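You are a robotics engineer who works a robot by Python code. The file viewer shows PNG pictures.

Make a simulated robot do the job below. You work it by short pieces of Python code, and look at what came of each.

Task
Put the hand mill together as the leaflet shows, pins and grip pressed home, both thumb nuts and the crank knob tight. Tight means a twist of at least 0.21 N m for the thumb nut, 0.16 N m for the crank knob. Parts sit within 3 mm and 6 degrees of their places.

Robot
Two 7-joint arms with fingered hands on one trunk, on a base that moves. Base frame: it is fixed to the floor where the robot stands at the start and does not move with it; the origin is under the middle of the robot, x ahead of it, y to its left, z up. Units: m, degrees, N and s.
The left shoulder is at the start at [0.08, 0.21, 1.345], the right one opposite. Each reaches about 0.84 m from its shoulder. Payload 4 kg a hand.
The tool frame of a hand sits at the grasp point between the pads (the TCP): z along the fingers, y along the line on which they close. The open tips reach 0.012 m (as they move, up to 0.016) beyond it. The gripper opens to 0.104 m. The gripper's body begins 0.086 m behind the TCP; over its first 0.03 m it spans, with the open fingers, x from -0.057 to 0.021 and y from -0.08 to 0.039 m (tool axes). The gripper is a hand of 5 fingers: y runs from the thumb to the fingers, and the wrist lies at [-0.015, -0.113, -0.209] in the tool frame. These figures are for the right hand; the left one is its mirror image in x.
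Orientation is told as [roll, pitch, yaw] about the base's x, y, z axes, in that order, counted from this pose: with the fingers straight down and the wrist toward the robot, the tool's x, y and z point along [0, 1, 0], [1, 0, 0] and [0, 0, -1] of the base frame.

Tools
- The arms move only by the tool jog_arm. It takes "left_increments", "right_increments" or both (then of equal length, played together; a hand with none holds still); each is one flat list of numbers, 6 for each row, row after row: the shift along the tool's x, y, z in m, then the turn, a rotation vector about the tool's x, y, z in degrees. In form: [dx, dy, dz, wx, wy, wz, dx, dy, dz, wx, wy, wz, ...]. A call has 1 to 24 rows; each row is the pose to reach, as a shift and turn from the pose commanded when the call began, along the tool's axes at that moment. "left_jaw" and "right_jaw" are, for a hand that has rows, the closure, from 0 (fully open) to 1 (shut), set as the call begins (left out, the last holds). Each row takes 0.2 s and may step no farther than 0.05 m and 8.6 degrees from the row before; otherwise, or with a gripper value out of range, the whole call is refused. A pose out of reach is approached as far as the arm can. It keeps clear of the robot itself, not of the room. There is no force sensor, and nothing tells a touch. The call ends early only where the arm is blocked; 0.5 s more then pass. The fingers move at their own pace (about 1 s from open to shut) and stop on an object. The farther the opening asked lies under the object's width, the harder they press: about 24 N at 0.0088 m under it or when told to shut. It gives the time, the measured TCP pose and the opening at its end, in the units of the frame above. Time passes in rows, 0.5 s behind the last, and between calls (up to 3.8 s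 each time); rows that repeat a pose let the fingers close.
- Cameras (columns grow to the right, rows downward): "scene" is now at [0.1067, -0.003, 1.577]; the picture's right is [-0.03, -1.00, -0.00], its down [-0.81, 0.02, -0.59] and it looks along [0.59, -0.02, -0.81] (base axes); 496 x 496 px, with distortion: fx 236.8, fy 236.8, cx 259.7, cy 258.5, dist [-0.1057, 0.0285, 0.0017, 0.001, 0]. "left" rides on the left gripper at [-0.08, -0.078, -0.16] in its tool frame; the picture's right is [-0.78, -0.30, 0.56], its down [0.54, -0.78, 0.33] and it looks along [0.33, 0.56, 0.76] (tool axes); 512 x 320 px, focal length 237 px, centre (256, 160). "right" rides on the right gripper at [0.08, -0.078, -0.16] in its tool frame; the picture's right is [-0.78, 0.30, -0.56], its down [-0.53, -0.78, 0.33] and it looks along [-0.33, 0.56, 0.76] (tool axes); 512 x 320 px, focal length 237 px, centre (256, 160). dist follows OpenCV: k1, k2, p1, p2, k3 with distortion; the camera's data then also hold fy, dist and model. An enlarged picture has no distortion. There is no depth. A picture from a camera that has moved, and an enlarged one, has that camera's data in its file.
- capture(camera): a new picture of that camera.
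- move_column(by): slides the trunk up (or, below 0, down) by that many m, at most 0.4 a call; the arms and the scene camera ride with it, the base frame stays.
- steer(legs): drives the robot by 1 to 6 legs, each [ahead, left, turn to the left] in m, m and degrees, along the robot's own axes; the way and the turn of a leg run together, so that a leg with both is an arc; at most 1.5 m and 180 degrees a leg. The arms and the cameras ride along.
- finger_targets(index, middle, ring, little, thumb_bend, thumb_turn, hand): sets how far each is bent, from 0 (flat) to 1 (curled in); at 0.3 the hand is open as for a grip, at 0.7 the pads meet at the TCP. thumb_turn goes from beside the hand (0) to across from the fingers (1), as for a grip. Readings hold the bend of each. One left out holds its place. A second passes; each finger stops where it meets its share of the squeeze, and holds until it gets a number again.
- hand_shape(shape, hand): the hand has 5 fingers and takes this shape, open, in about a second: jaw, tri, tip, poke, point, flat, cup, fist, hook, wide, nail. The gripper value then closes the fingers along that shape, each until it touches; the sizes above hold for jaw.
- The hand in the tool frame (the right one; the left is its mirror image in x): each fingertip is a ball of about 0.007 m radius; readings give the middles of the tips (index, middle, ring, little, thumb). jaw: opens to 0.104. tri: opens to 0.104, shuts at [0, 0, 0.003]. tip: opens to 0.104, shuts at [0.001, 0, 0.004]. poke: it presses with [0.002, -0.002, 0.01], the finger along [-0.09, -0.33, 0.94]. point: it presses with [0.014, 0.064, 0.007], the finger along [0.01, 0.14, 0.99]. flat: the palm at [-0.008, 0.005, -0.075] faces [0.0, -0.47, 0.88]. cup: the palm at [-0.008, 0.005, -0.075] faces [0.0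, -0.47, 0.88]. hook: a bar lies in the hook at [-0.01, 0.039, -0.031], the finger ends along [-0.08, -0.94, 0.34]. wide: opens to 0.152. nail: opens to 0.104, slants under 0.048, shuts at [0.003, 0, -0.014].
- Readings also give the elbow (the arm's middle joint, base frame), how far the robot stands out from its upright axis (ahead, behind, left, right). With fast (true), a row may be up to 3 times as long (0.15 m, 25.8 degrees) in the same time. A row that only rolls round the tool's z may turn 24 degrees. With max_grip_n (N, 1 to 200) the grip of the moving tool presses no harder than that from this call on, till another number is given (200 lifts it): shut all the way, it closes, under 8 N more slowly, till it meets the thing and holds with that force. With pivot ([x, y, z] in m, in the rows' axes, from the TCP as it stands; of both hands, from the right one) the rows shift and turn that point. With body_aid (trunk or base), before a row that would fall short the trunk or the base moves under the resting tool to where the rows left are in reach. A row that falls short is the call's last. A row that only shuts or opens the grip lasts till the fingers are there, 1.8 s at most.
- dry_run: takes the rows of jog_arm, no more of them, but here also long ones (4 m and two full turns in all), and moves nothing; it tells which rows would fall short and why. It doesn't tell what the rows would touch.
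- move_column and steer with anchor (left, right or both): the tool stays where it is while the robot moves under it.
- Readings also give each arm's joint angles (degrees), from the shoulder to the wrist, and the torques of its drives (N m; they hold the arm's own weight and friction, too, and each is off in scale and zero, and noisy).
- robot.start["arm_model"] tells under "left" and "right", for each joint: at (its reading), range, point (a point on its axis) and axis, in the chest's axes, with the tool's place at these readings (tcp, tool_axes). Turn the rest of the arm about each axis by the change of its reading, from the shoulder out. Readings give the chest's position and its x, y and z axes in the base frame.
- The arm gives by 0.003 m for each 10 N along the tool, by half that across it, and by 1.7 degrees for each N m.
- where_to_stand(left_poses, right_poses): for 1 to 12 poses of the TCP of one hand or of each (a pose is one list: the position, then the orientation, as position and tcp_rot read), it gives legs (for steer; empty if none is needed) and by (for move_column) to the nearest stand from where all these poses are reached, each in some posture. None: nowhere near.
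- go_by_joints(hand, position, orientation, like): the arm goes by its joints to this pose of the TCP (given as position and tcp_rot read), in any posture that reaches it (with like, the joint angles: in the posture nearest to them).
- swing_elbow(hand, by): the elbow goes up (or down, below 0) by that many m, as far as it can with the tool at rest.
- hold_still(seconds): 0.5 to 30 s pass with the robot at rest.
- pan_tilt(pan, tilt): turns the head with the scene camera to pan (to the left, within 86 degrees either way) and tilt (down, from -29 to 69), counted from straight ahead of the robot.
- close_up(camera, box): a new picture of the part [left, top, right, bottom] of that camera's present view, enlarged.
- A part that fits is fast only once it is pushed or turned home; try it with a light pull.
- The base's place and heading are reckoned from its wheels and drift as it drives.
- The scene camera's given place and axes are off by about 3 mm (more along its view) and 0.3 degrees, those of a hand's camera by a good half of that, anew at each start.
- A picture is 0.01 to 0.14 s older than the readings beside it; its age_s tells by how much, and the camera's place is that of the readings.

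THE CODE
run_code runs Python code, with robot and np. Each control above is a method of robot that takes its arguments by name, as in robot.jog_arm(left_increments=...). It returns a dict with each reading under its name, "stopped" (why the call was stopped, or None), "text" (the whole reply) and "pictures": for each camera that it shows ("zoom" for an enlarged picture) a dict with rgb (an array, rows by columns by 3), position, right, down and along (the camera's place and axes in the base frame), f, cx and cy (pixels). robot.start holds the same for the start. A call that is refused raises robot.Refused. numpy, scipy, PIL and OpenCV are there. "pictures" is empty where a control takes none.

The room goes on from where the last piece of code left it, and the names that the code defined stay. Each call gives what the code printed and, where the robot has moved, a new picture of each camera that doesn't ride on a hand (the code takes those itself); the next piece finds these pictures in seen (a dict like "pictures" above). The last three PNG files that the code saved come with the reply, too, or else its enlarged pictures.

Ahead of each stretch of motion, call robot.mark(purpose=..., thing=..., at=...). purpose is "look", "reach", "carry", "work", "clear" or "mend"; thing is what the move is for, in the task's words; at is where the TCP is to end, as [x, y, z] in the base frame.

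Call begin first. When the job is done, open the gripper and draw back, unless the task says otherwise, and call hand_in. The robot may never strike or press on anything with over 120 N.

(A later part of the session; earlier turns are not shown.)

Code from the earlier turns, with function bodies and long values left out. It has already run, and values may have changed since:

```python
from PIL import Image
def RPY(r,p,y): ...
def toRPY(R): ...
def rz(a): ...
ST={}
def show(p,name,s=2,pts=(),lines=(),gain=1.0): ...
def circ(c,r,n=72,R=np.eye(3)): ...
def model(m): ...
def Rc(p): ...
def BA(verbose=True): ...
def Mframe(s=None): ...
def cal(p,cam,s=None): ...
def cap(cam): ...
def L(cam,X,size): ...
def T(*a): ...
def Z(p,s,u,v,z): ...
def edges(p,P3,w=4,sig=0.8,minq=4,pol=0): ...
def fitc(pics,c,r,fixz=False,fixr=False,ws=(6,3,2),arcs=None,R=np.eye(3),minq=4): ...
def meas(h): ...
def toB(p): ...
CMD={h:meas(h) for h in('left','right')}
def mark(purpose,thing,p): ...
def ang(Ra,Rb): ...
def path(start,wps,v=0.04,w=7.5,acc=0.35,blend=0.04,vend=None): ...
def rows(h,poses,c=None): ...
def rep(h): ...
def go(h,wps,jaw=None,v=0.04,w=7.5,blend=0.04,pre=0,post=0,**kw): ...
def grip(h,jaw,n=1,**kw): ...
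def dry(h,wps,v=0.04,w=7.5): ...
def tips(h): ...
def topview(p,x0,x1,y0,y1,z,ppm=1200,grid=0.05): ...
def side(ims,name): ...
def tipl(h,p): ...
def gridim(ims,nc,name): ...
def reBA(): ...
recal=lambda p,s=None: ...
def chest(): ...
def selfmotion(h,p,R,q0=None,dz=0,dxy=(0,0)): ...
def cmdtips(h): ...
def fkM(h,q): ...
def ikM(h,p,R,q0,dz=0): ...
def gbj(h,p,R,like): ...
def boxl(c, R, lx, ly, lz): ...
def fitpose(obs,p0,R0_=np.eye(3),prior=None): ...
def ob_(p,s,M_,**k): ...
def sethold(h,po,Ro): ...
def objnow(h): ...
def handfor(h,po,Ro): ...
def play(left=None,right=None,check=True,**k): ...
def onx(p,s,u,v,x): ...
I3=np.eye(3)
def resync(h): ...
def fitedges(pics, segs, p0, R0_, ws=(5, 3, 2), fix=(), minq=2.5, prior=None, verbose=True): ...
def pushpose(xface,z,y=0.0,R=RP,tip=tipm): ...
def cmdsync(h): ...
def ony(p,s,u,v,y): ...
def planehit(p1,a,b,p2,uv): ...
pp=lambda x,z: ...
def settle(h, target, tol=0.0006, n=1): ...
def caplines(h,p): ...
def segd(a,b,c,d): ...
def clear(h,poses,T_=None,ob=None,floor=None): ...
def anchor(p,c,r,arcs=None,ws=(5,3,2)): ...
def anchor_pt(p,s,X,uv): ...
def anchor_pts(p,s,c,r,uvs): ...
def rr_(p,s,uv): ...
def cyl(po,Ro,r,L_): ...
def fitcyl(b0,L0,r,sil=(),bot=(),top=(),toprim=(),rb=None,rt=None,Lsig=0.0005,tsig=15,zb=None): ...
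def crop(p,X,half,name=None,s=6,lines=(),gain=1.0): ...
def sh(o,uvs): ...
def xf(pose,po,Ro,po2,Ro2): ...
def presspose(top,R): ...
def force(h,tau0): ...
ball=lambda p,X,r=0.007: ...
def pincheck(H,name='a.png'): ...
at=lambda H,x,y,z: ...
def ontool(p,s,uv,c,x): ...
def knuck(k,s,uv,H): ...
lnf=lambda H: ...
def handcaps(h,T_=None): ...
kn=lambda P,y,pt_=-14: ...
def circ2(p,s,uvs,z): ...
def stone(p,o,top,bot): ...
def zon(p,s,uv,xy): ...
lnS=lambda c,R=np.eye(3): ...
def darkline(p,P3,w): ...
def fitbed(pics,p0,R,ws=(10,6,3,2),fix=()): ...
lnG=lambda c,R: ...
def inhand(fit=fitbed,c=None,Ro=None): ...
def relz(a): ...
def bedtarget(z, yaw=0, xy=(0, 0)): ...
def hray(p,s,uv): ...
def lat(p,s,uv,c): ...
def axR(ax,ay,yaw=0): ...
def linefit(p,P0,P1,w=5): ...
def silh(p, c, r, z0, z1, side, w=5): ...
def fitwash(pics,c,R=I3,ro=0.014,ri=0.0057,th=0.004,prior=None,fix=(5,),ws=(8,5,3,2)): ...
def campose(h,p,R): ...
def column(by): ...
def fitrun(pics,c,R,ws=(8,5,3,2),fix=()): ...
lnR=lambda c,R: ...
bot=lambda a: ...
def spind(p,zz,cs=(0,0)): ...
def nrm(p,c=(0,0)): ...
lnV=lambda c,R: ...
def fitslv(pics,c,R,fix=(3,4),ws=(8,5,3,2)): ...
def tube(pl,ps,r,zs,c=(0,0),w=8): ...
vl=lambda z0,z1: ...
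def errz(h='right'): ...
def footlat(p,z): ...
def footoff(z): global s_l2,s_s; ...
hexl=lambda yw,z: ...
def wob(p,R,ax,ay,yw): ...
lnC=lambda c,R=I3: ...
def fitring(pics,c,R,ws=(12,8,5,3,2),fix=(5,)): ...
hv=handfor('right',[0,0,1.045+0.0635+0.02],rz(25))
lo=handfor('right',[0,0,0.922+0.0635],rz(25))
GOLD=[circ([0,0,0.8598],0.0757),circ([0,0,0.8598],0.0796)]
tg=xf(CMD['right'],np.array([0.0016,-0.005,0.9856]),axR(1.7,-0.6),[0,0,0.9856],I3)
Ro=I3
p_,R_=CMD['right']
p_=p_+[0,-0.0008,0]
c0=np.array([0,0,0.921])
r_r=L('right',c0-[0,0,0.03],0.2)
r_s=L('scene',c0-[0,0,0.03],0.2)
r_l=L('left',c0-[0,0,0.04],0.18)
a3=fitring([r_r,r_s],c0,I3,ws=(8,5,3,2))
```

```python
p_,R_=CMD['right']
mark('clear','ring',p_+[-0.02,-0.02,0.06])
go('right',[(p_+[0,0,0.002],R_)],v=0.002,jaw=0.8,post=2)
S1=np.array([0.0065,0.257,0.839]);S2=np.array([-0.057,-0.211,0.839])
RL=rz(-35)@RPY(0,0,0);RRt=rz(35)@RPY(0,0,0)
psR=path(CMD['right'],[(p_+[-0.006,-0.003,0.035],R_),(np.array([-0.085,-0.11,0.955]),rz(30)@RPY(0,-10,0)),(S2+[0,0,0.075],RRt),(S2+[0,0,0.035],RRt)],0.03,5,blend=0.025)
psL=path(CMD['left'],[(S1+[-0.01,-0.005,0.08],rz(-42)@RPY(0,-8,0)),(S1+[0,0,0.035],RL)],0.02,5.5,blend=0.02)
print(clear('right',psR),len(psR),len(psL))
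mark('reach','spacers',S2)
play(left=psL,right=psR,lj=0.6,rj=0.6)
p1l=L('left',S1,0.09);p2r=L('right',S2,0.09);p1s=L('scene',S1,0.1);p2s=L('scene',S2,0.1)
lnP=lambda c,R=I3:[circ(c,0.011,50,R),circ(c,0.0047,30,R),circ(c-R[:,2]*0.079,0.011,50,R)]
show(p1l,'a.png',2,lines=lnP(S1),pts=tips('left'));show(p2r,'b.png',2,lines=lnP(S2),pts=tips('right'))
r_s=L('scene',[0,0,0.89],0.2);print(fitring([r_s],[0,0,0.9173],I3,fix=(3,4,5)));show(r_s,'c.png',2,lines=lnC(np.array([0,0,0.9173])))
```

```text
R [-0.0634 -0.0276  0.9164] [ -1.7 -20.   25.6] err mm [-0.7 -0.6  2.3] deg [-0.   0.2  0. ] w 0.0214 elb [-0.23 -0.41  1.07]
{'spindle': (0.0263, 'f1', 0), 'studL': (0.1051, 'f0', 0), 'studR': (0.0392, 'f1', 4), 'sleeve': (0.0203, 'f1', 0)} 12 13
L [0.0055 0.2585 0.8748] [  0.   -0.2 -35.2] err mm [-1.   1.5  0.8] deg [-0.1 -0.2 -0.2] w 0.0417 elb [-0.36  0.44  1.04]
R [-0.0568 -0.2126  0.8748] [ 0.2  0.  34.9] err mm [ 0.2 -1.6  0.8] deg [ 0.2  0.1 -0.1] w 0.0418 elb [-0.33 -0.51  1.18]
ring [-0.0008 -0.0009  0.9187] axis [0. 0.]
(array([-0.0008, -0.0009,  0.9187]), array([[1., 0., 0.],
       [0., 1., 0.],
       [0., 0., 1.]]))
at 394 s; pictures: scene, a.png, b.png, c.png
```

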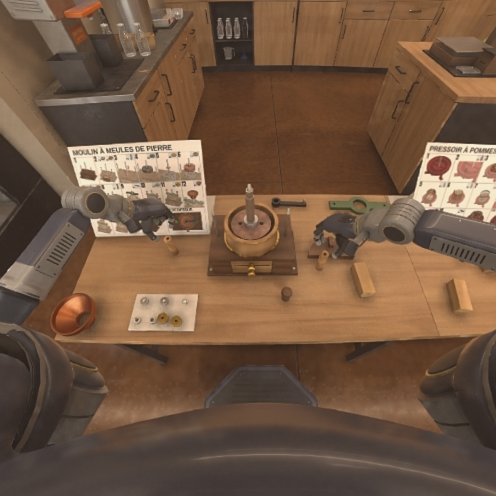

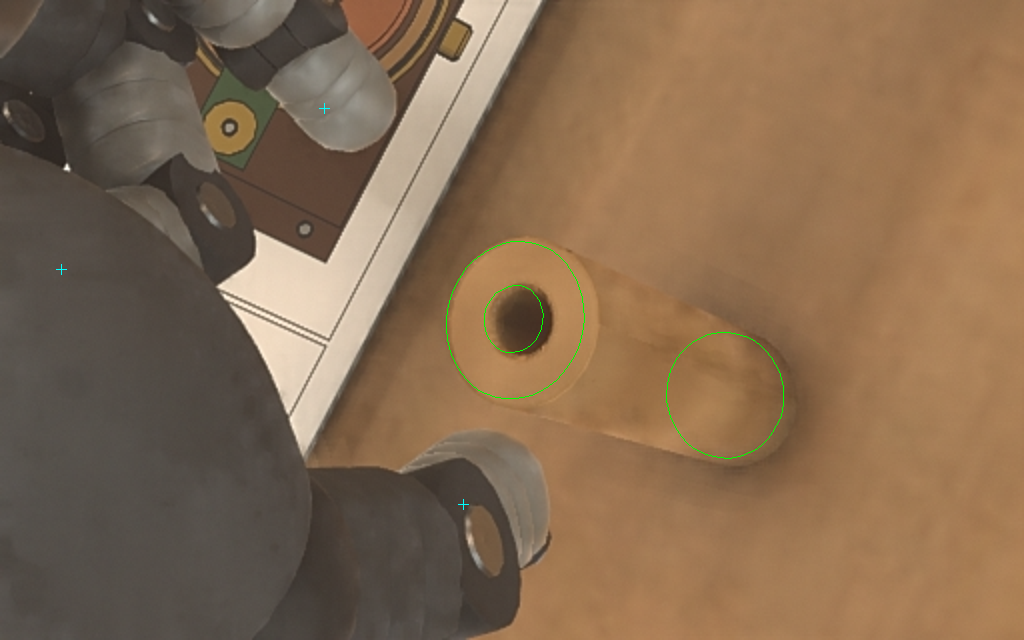

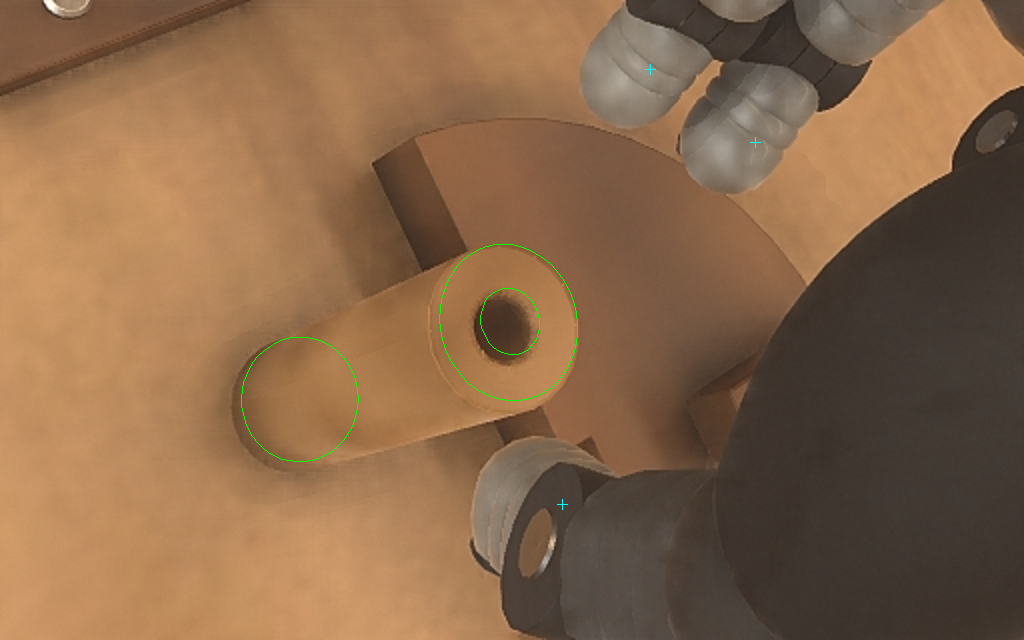

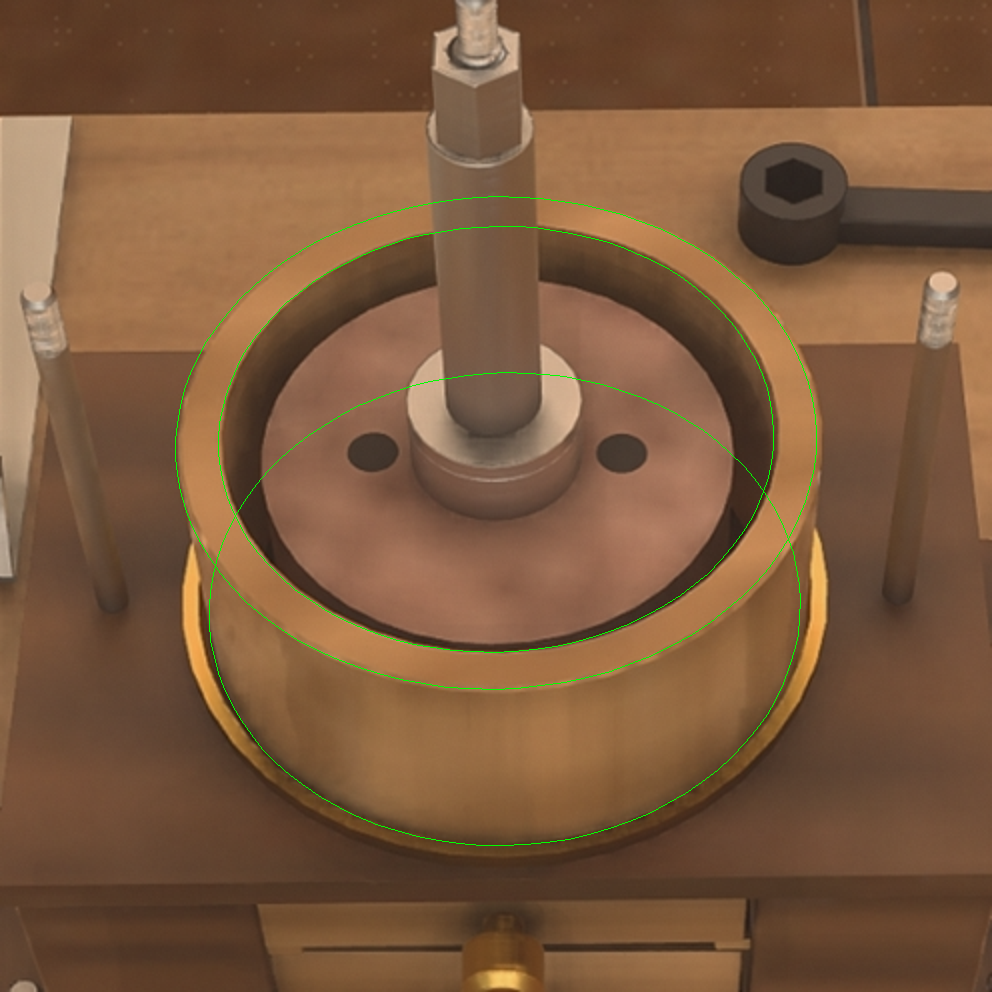

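```python
for h,pp,ps_,S in(('left',p1l,p1s,S1),('right',p2r,p2s,S2)):
    a=fitc([pp],S,0.0047,fixz=True,ws=(8,4,2));b=fitc([ps_],S,0.0047,fixz=True,ws=(5,3,2));c=fitc([pp,ps_],S,0.0047,ws=(8,4,2))
    print(h,a,b,c,'err',meas(h)[0]-CMD[h][0])
    for p in(pp,ps_): print(np.round(np.array([silh(p,a[0],0.012,0.78,0.825,sd,6)[0] for sd in(1,-1)])*1000,2))
crop(p1s,S1-[0,0,0.035],80,'a.png',5,lines=lnP(S1));crop(p2s,S2-[0,0,0.035],80,'b.png',5,lines=lnP(S2))
```

```text
left (array([0.0049, 0.2566, 0.839 , 0.0046]), 0.17, 121) (array([0.0048, 0.2569, 0.839 , 0.0047]), 0.25, 121) (array([0.0046, 0.2565, 0.8395, 0.0046]), 0.24, 242) err [-0.001   0.0015  0.0008]
[ 11.92 -11.78]
[ 12.13 -11.4 ]
right (array([-0.0587, -0.2112,  0.839 ,  0.0046]), 0.24, 121) (array([-0.0578, -0.2115,  0.839 ,  0.0051]), 0.24, 121) (array([-0.059 , -0.2112,  0.8397,  0.0046]), 0.3, 242) err [ 0.0002 -0.0016  0.0008]
[ 11.85 -11.85]
[ 12.37 -11.45]
crop origin 991 1052 scale 5
crop origin 744 1037 scale 5
at 394 s; pictures: a.png, b.png
```

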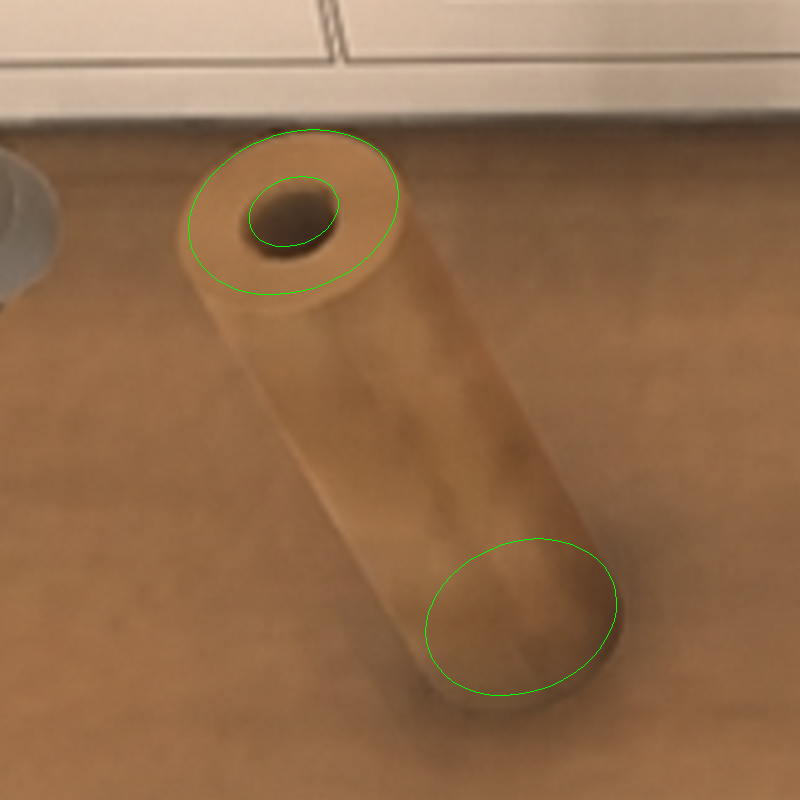

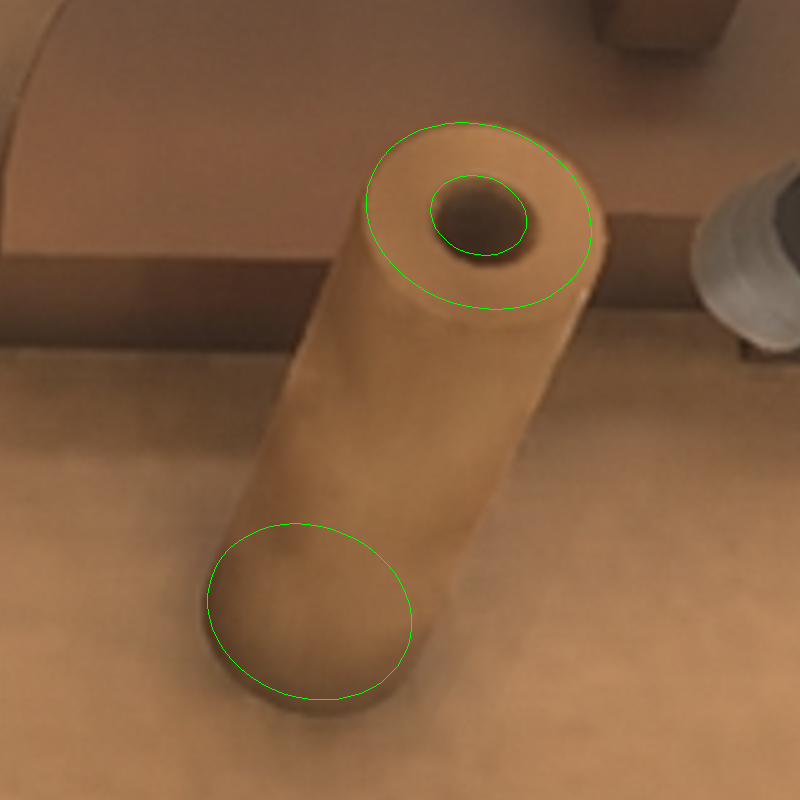

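```python
S1=np.array([0.0053,0.2556,0.840]);S2=np.array([-0.0589,-0.2102,0.840])
pL=S1+[0,0,-0.0085]-RL@[0,-0.0005,0.004];pRr=S2+[0,0,-0.0085]-RRt@[0.0005,0.001,0.004]
play(left=path(CMD['left'],[(pL,RL)],0.018),right=path(CMD['right'],[(pRr,RRt)],0.018),lj=0.66,rj=0.66)
play(left=[CMD['left']]*2,right=[CMD['right']]*2,lj=0.865,rj=0.875,max_grip_n=9,check=False)
print(ST['left_fingertips'],ST['right_fingertips'])
mark('carry','spacers',[0,-0.0977,0.93])
play(left=path(CMD['left'],[(pL+[0,0,0.04],RL)],0.018),right=path(CMD['right'],[(pRr+[0,0,0.04],RRt)],0.018))
lnP=lambda c,R=I3:[circ(c,0.0118,50,R),circ(c,0.0046,30,R),circ(c-R[:,2]*0.080,0.0118,50,R)]
c1=S1+[0,0,0.04];c2=S2+[0,0,0.04]
p1l=L('left',c1-[0,0,0.03],0.10);p2r=L('right',c2-[0,0,0.03],0.10);p1s=L('scene',c1-[0,0,0.03],0.1);p2s=L('scene',c2-[0,0,0.03],0.1)
show(p1l,'a.png',2,lines=lnP(c1),pts=tips('left'));show(p2r,'b.png',2,lines=lnP(c2),pts=tips('right'))
im=Image.new('RGB',(1280,640));im.paste(crop(p1s,c1-[0,0,0.035],80,None,4,lines=lnP(c1)),(0,0));im.paste(crop(p2s,c2-[0,0,0.035],80,None,4,lines=lnP(c2)),(640,0));im.save('c.png')
```

```text
L [0.0055 0.2548 0.8365] [  0.   -0.2 -35.2] err mm [-0.2 -0.5  1. ] deg [-0.1 -0.2 -0.2] w 0.0333 elb [-0.36  0.43  1.02]
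R [-0.0595 -0.211   0.8351] [ 0.2  0.  34.9] err mm [-0.1  0.2 -0.4] deg [ 0.2  0.1 -0.1] w 0.0346 elb [-0.33 -0.51  1.15]
L [0.0054 0.2549 0.8365] [  0.   -0.2 -35.2] err mm [-0.3 -0.4  1. ] deg [-0.1 -0.2 -0.2] w 0.0185 elb [-0.36  0.43  1.02]
R [-0.0595 -0.211   0.8354] [ 0.2  0.  34.9] err mm [-0.1  0.2 -0.1] deg [ 0.2  0.1 -0.1] w 0.0161 elb [-0.33 -0.51  1.15]
[[-0.0011, 0.0161, 0.0043], [0.0092, -0.0046, -0.056], [0.025, -0.0072, -0.0642], [0.036, -0.0071, -0.0692], [0.0006, -0.0172, 0.0027]] [[0.0094, 0.0135, 0.0036], [-0.0091, 0.015, 0.0045], [-0.0248, -0.0068, -0.0614], [-0.0364, -0.0084, -0.067], [-0.0001, -0.0171, 0.0027]]
L [0.0055 0.2549 0.876 ] [  0.   -0.2 -35.2] err mm [-0.2 -0.4  0.5] deg [-0.1 -0.2 -0.2] w 0.0185 elb [-0.36  0.44  1.04]
R [-0.0616 -0.2115  0.8773] [ 0.3  0.  35.3] err mm [-2.2 -0.3  1.8] deg [0.2 0.2 0.3] w 0.016 elb [-0.33 -0.51  1.19]
crop origin 720 720 scale 4
crop origin 645 706 scale 4
at 399 s; pictures: scene, a.png, b.png, c.png
```

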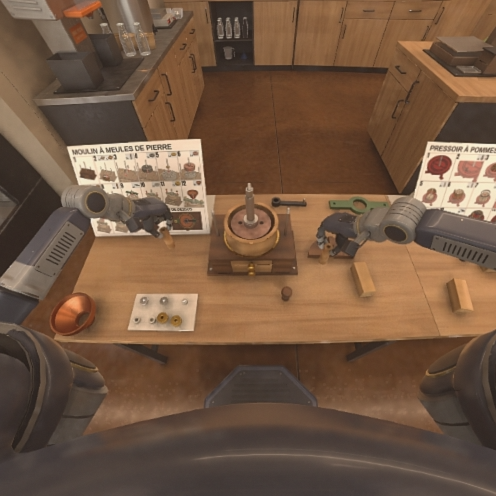

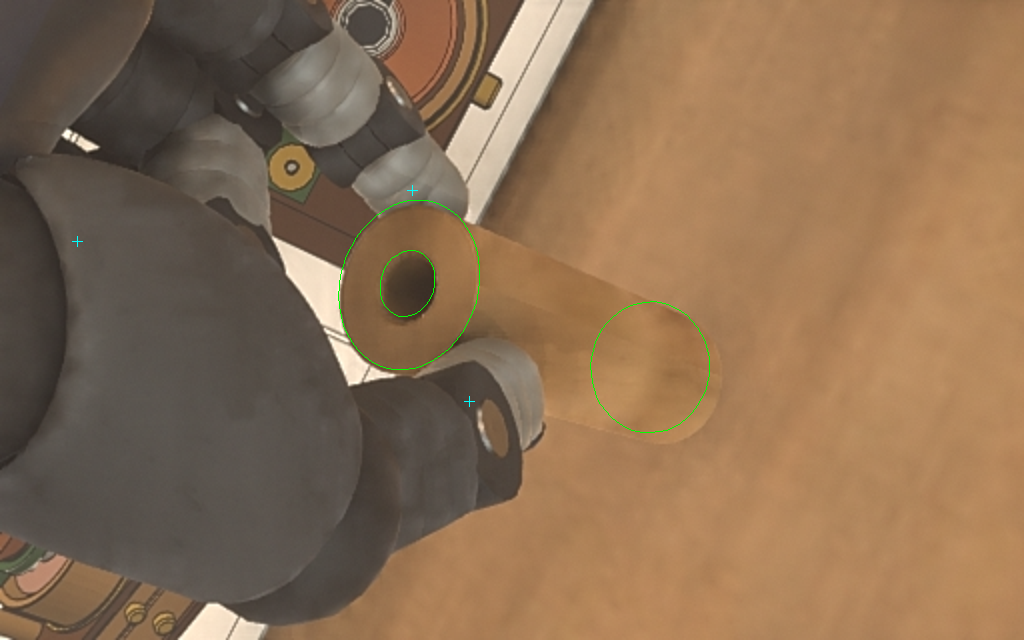

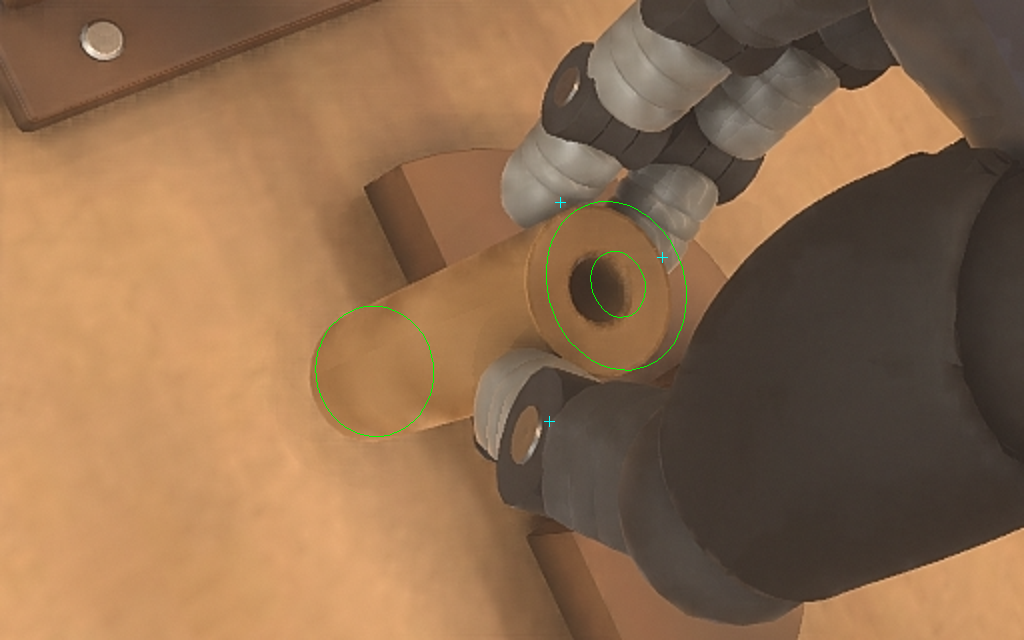

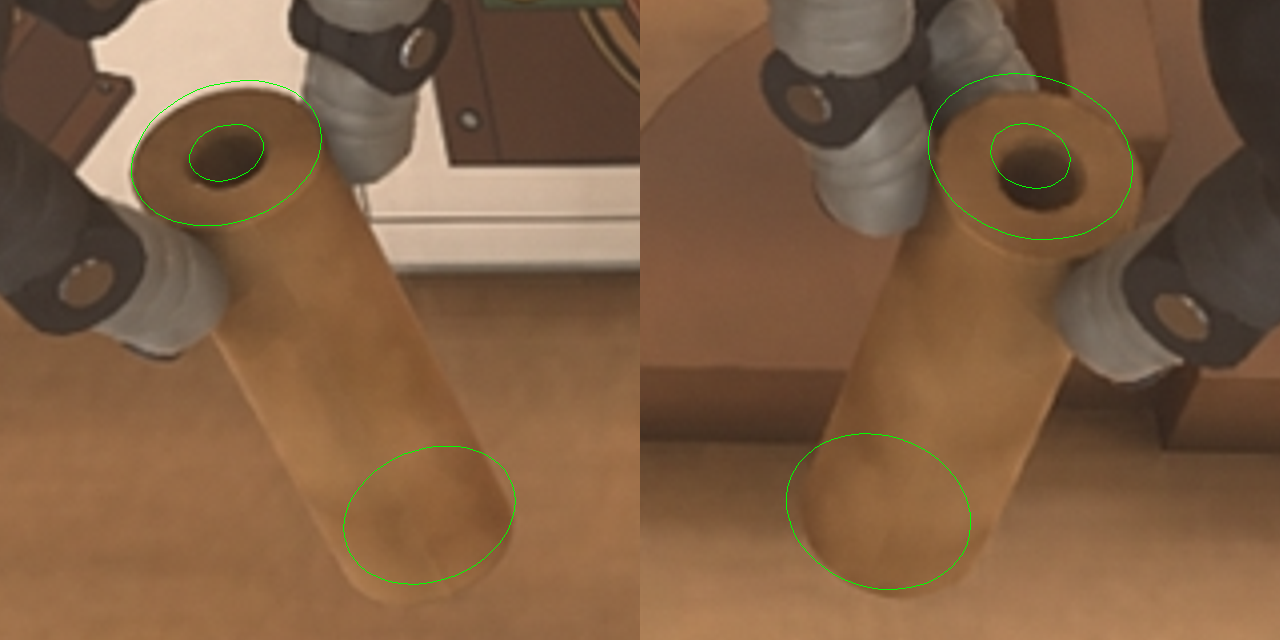

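```python
def cylsegs(p,c,R,r,Lz,rb,z0=0.018):
    v=R.T@(p['position']-c);a=np.degrees(np.arctan2(v[1],v[0]));h=np.degrees(np.arccos(r/np.hypot(*v[:2])))
    arc=lambda a0,a1,rr,z,n=30:np.array([rz(t)@[rr,0,0]+[0,0,z] for t in np.linspace(a0,a1,n)])
    S=[arc(a-h+5,a+h-5,r,-Lz,40),arc(0,360,rb,0,40)]
    for s in(1,-1): S.append(np.array([rz(a+s*h)@[r,0,0]+[0,0,z] for z in(-z0,-Lz+0.002)]))
    return S
def fitsp(pics,c,R,ws=(7,4,3,2),Lz=0.080):
    c=np.array(c,float)
    for w in ws: c,R=fitedges(pics,[cylsegs(p,c,R,0.0118,Lz,0.0046) for p in pics],c,R,ws=(w,),fix=(5,),minq=1.5,verbose=False)
    print('top',np.round(c,4),'bottom',np.round(c-R[:,2]*Lz,4),'axis',np.round(np.degrees(R[:2,2]),1));return c,R
aL=fitsp([p1l,p1s],c1,I3);aR=fitsp([p2r,p2s],c2+[-0.0025,0,0],I3)
sethold('left',*aL);sethold('right',*aR)
hL=handfor('left',[0,0.0977,1.054],I3);hR=handfor('right',[0,-0.0977,1.054],I3)
print(hL[0],toRPY(hL[1]),hR[0],toRPY(hR[1]))
psL=path(CMD['left'],[(np.array([0.0,0.22,1.0]),RL),(hL[0]+[0,0.035,0.012],hL[1]),hL],0.035,blend=0.04)
psR=path(CMD['right'],[(np.array([-0.05,-0.2,1.0]),RRt),(hR[0]+[-0.012,-0.03,0.012],hR[1]),hR],0.035,blend=0.04)
print(clear('left',psL),clear('right',psR))
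play(left=psL+[psL[-1]],right=psR+[psR[-1]])
def looksp():
    global p1l,p2r,p1s,p2s,aL,aR
    cL,RoL=objnow('left');cR,RoR=objnow('right')
    p1l=L('left',cL-[0,0,0.05],0.11);p2r=L('right',cR-[0,0,0.05],0.11);p1s=L('scene',cL-[0,0,0.05],0.1);p2s=L('scene',cR-[0,0,0.05],0.1)
    aL=fitsp([p1l,p1s],cL,RoL);aR=fitsp([p2r,p2s],cR,RoR)
    st=[circ([0,s*0.0977,z],r) for s in(1,-1) for z,r in((0.9635,0.003),(0.8538,0.004),(0.9485,0.004))]
    show(p1l,'a.png',2,lines=lnP(*aL)+st);show(p2r,'b.png',2,lines=lnP(*aR)+st)
    im=Image.new('RGB',(1200,800));im.paste(crop(p1s,cL-[0,0,0.06],100,None,4,lines=lnP(*aL)+st).crop((100,0,700,800)),(0,0));im.paste(crop(p2s,cR-[0,0,0.06],100,None,4,lines=lnP(*aR)+st).crop((100,0,700,800)),(600,0));im.save('c.png')
looksp()
```

```text
top [0.0059 0.2562 0.8781] bottom [0.003  0.2562 0.7981] axis [2.1 0. ]
top [-0.0656 -0.209   0.8847] bottom [-0.0623 -0.2102  0.8048] axis [-2.4  0.9]
[-0.0003  0.0964  1.0519] [  1.204   -1.9006 -35.1819] [ 0.0037 -0.1001  1.0464] [ 2.3812  1.4451 35.3643]
{'spindle': (0.0709, 'f0', 10), 'studL': (0.0777, 'thumb', 10), 'studR': (0.1925, 'f0', 10), 'sleeve': (0.0727, 'f0', 10)} {'spindle': (0.0691, 'f0', 10), 'studL': (0.1891, 'f0', 10), 'studR': (0.0721, 'f1', 10), 'sleeve': (0.0697, 'f0', 10)}
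L [0.0004 0.0961 1.0518] [  1.2  -1.7 -35.2] err mm [ 0.6 -0.3 -0.1] deg [0.1 0.2 0. ] w 0.0185 elb [-0.24  0.41  1.15]
R [ 0.0018 -0.0989  1.0466] [ 2.7  1.5 35.3] err mm [-1.9  1.2  0.2] deg [ 0.2  0.2 -0. ] w 0.0161 elb [-0.23 -0.43  1.23]
top [0.0033 0.0988 1.0527] bottom [0.0022 0.0988 0.9727] axis [0.8 0. ]
top [ 0.0029 -0.1004  1.0485] bottom [ 0.0004 -0.1005  0.9686] axis [1.7 0.1]
crop origin 632 697 scale 4
crop origin 574 683 scale 4
at 402 s; pictures: scene, a.png, b.png, c.png
```

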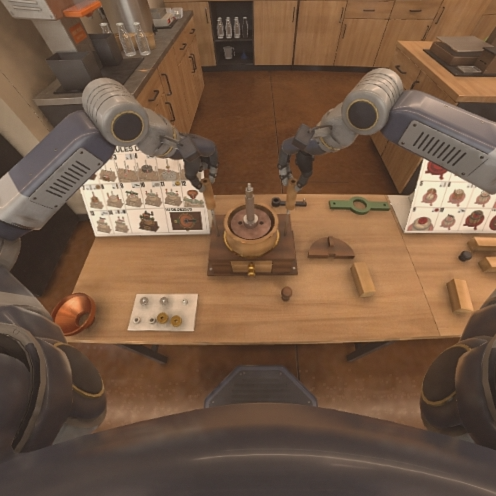

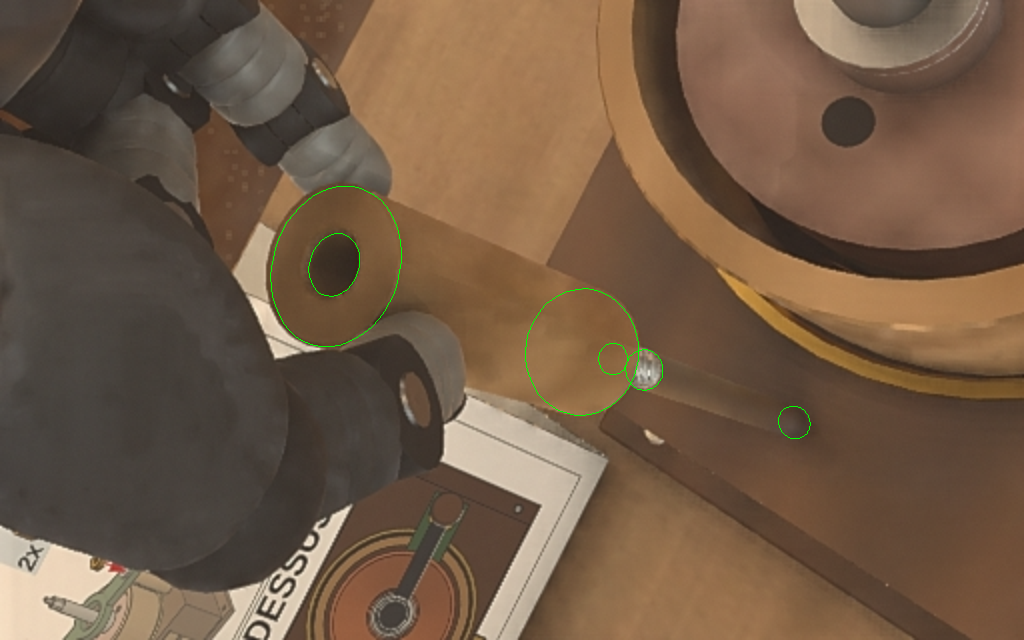

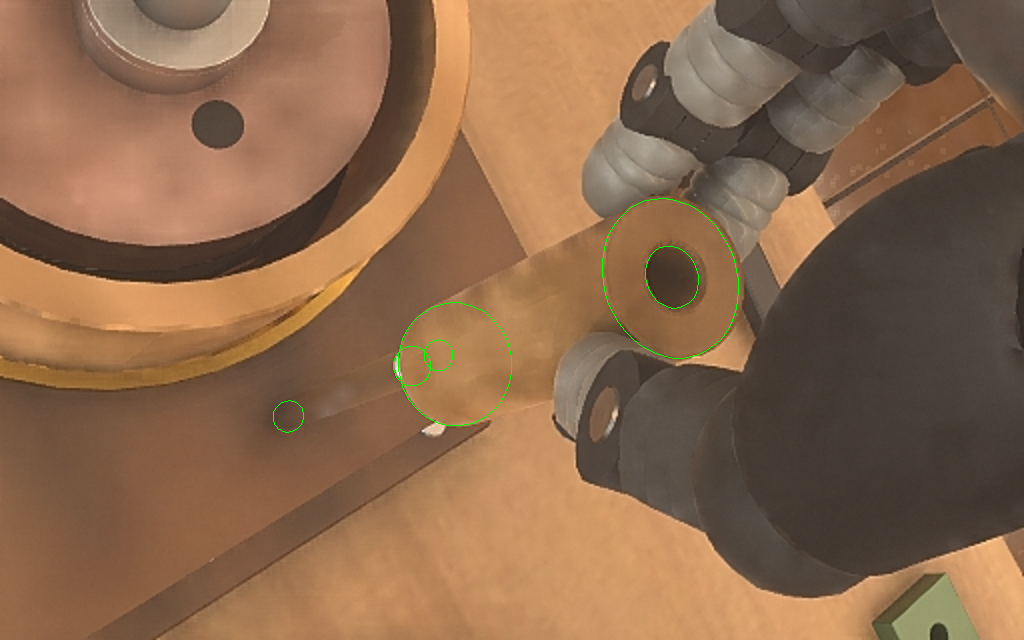

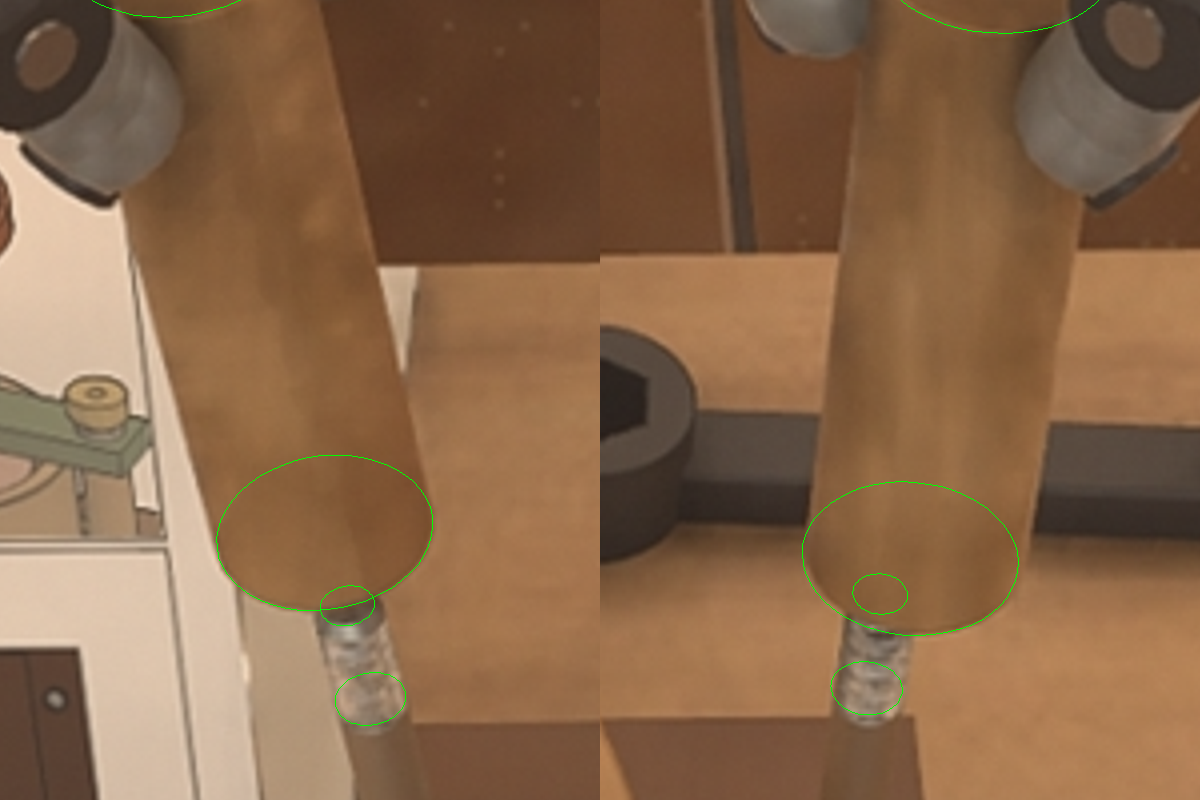

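```python
def studlat(p,ys,z=(0.90,0.94),w=4):
    c=[0,ys];l=silh(p,c,0.004,*z,1,w);r=silh(p,c,0.004,*z,-1,w);return (l[0]+r[0])/2,l[0]-r[0],l[1],r[1]
def anchstud(p,ys,z=(0.925,0.945),w=4):
    m=studlat(p,ys,z,w);print('stud lat',np.round(np.array(m)*1000,2));q=dict(p);q['position']=p['position']-np.r_[nrm(p,[0,ys])*m[0],0];return q
x1=L('right',[0,0.0977,0.98],0.09);x2=L('left',[0,-0.0977,0.98],0.09)
x1a=anchstud(x1,0.0977);x2a=anchstud(x2,-0.0977);s1a=anchstud(p1s,0.0977);s2a=anchstud(p2s,-0.0977)
aL=fitsp([x1a,s1a],*aL);aR=fitsp([x2a,s2a],*aR)
st=[circ([0,s*0.0977,z],r) for s in(1,-1) for z,r in((0.9635,0.003),(0.8538,0.004),(0.9485,0.004))]
show(x1a,'a.png',2,lines=lnP(*aL)+st);show(x2a,'b.png',2,lines=lnP(*aR)+st)
```

```text
stud lat [-0.49  7.73  0.08  0.14]
stud lat [0.25 7.85 0.03 0.04]
stud lat [0.37 7.71 0.71 0.6 ]
stud lat [-0.17  7.65  0.34  0.82]
top [0.0008 0.0979 1.0542] bottom [0.0008 0.0982 0.9742] axis [-0.  -0.2]
top [ 0.0019 -0.1001  1.0494] bottom [-0.0001 -0.1008  0.9694] axis [1.4 0.5]
at 402 s; pictures: a.png, b.png
```

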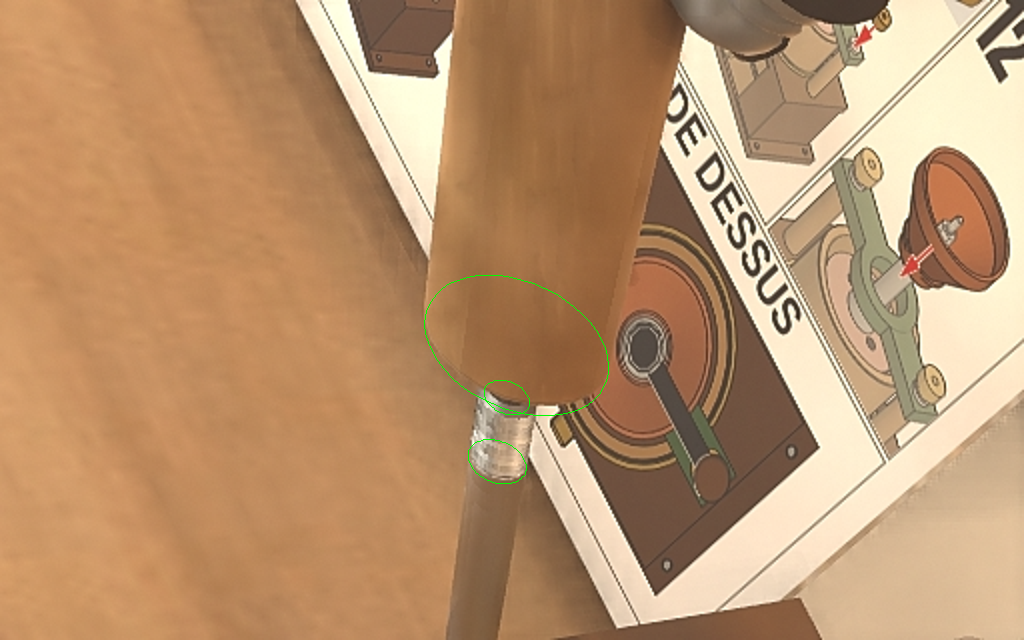

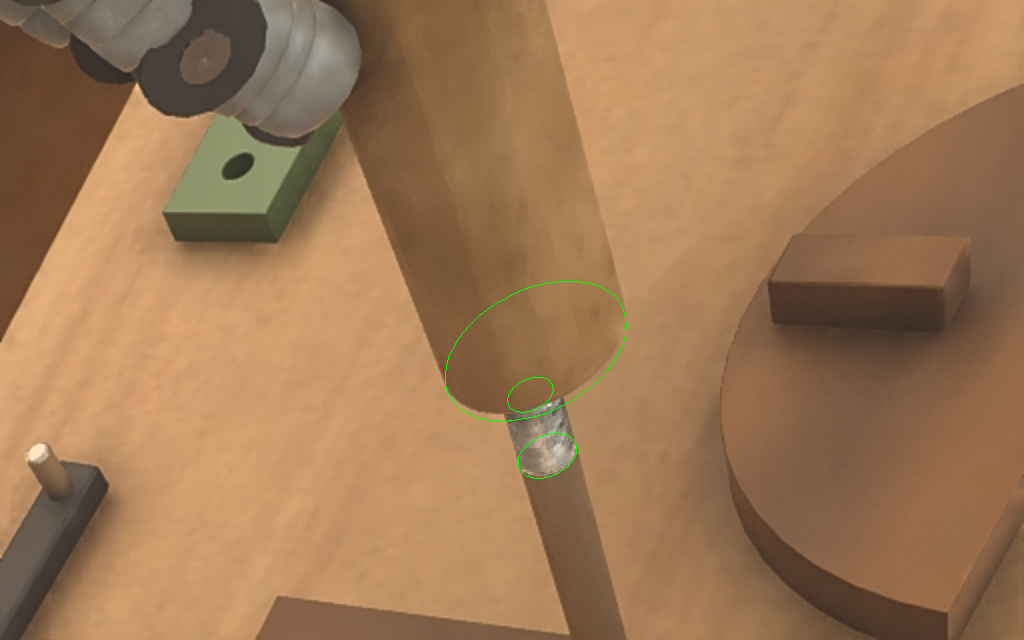

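```python
tL=xf(CMD['left'],aL[0]-aL[1][:,2]*0.08,aL[1],[0,0.0977,0.9665],I3);tR=xf(CMD['right'],aR[0]-aR[1][:,2]*0.08,aR[1],[0,-0.0977,0.9665],I3)
def both(tl,tr,v,w=1.5,post=0,**k):
    a=path(CMD['left'],tl,v,w,blend=0.003);b=path(CMD['right'],tr,v,w,blend=0.003);n=max(len(a),len(b))+post
    return play(left=a+[a[-1]]*(n-len(a)),right=b+[b[-1]]*(n-len(b)),**k)
both([tL],[tR],0.004,post=1)
def crosslook(zb):
    global aL,aR
    x1=anchstud(L('right',[0,0.0977,zb+0.01],0.09),0.0977);x2=anchstud(L('left',[0,-0.0977,zb+0.01],0.09),-0.0977)
    s1=anchstud(L('scene',[0,0.0977,zb+0.02],0.1),0.0977);s2=anchstud(L('scene',[0,-0.0977,zb+0.02],0.1),-0.0977)
    aL=fitsp([x1,s1],[0,0.0977,zb+0.08],I3);aR=fitsp([x2,s2],[0,-0.0977,zb+0.08],I3)
    show(x1,'a.png',2,lines=lnP(*aL)+st);show(x2,'b.png',2,lines=lnP(*aR)+st)
    im=Image.new('RGB',(1200,800));im.paste(crop(s1,[0,0.0977,zb+0.02],100,None,4,lines=lnP(*aL)+st).crop((100,0,700,800)),(0,0));im.paste(crop(s2,[0,-0.0977,zb+0.02],100,None,4,lines=lnP(*aR)+st).crop((100,0,700,800)),(600,0));im.save('c.png')
crosslook(0.9665)
```

```text
L [-0.0005  0.0967  1.0429] [  1.2  -1.7 -35.2] err mm [ 0.6  0.6 -1.3] deg [0.3 0.2 0. ] w 0.0185 elb [-0.24  0.42  1.15]
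R [ 0.0012 -0.0982  1.043 ] [ 2.   0.1 35.4] err mm [-0.7 -0.5 -0.5] deg [-0.   0.1  0. ] w 0.0161 elb [-0.24 -0.44  1.23]
stud lat [0.14 7.86 0.38 0.54]
stud lat [-0.93  7.97  0.01  0.31]
stud lat [0.17 7.66 0.74 0.37]
stud lat [-0.    7.32  0.1   0.81]
top [-0.0008  0.0976  1.0465] bottom [-0.0009  0.0978  0.9665] axis [ 0.1 -0.1]
top [-0.0005 -0.098   1.0466] bottom [-0.0003 -0.0985  0.9666] axis [-0.1  0.4]
crop origin 622 621 scale 4
crop origin 573 617 scale 4
at 403 s; pictures: scene, a.png, b.png, c.png
```

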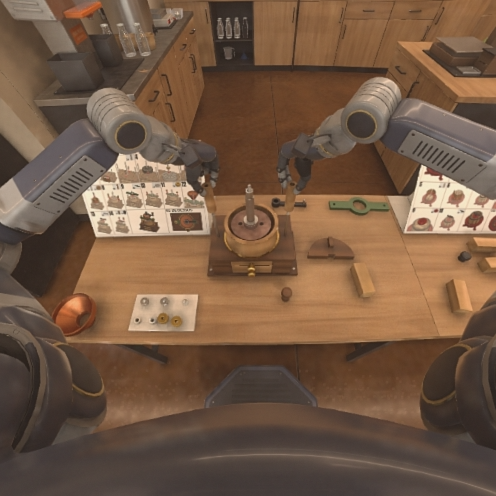

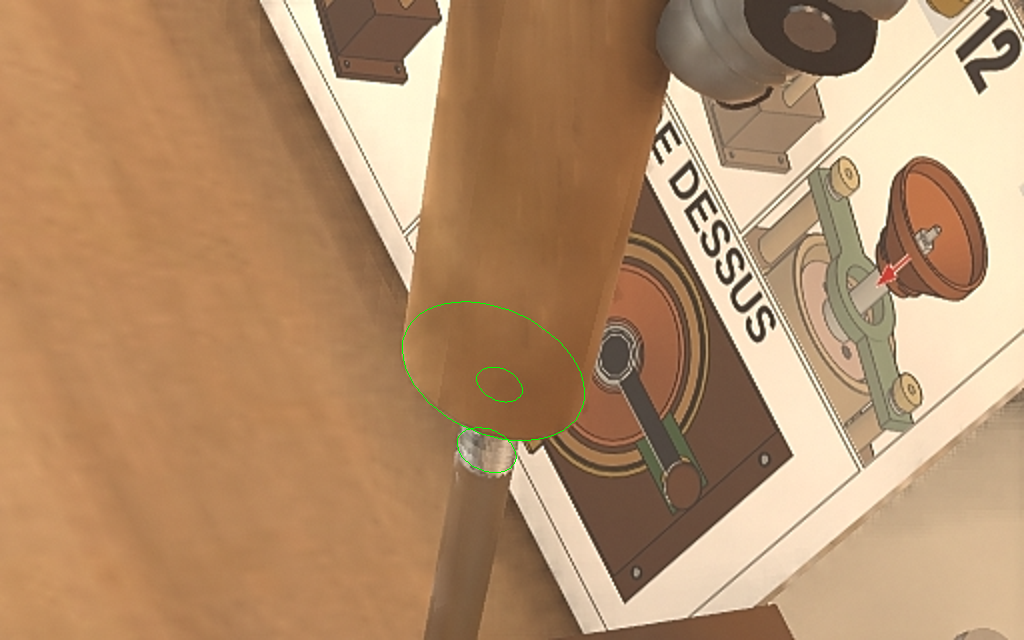

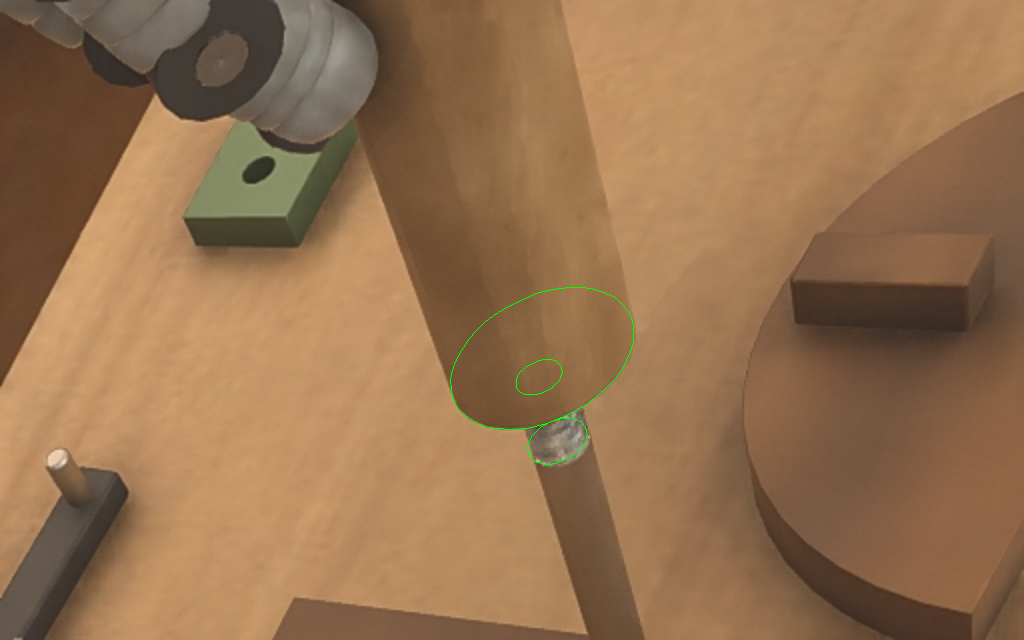

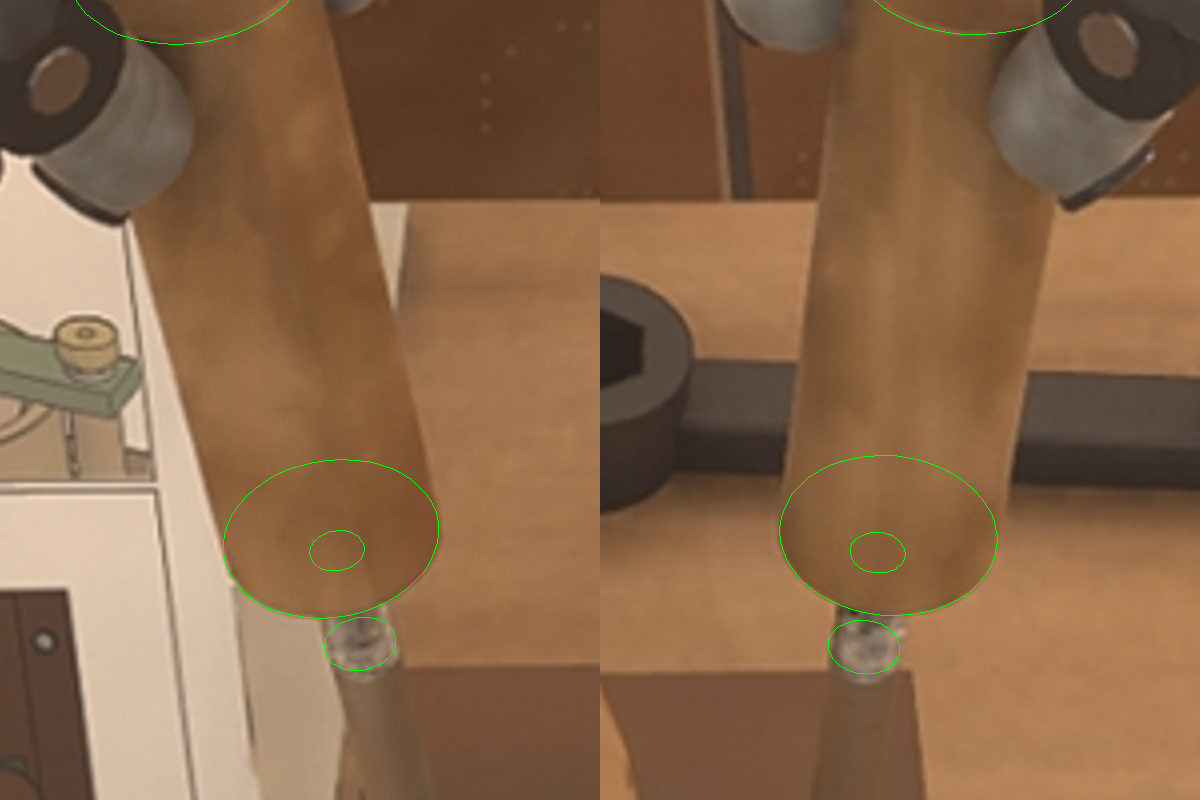

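```python
pl,Rl=CMD['left'];pr_,Rr_=CMD['right'];pl=pl+[0.0007,-0.0001,0];pr_=pr_+[0.0002,0.0009,0]
both([(pl+[0,0,-0.001],Rl),(pl+[0,0,-0.013],Rl)],[(pr_+[0,0,-0.001],Rr_),(pr_+[0,0,-0.013],Rr_)],0.005)
x1=L('right',[0,0.0977,0.965],0.09);x2=L('left',[0,-0.0977,0.965],0.09);s1=L('scene',[0,0.0977,0.975],0.1);s2=L('scene',[0,-0.0977,0.975],0.1)
aL=fitsp([x1,s1],[0,0.0977,1.0335],I3);aR=fitsp([x2,s2],[0,-0.0977,1.0335],I3)
show(x1,'a.png',2,lines=lnP(*aL));show(x2,'b.png',2,lines=lnP(*aR))
```

```text
L [0.0002 0.0947 1.0318] [  1.1  -1.7 -35.2] err mm [ 0.6 -1.3  0.6] deg [0.2 0.2 0. ] w 0.0185 elb [-0.24  0.42  1.14]
R [ 0.0024 -0.096   1.0296] [ 2.   0.1 35.4] err mm [ 0.3  0.8 -0.9] deg [-0.   0.1  0. ] w 0.0161 elb [-0.23 -0.44  1.22]
top [0.0001 0.0972 1.0341] bottom [-0.      0.0978  0.9541] axis [ 0.1 -0.4]
top [ 0.0026 -0.0971  1.0317] bottom [ 0.0029 -0.0984  0.9518] axis [-0.2  0.9]
at 405 s; pictures: scene, a.png, b.png
```

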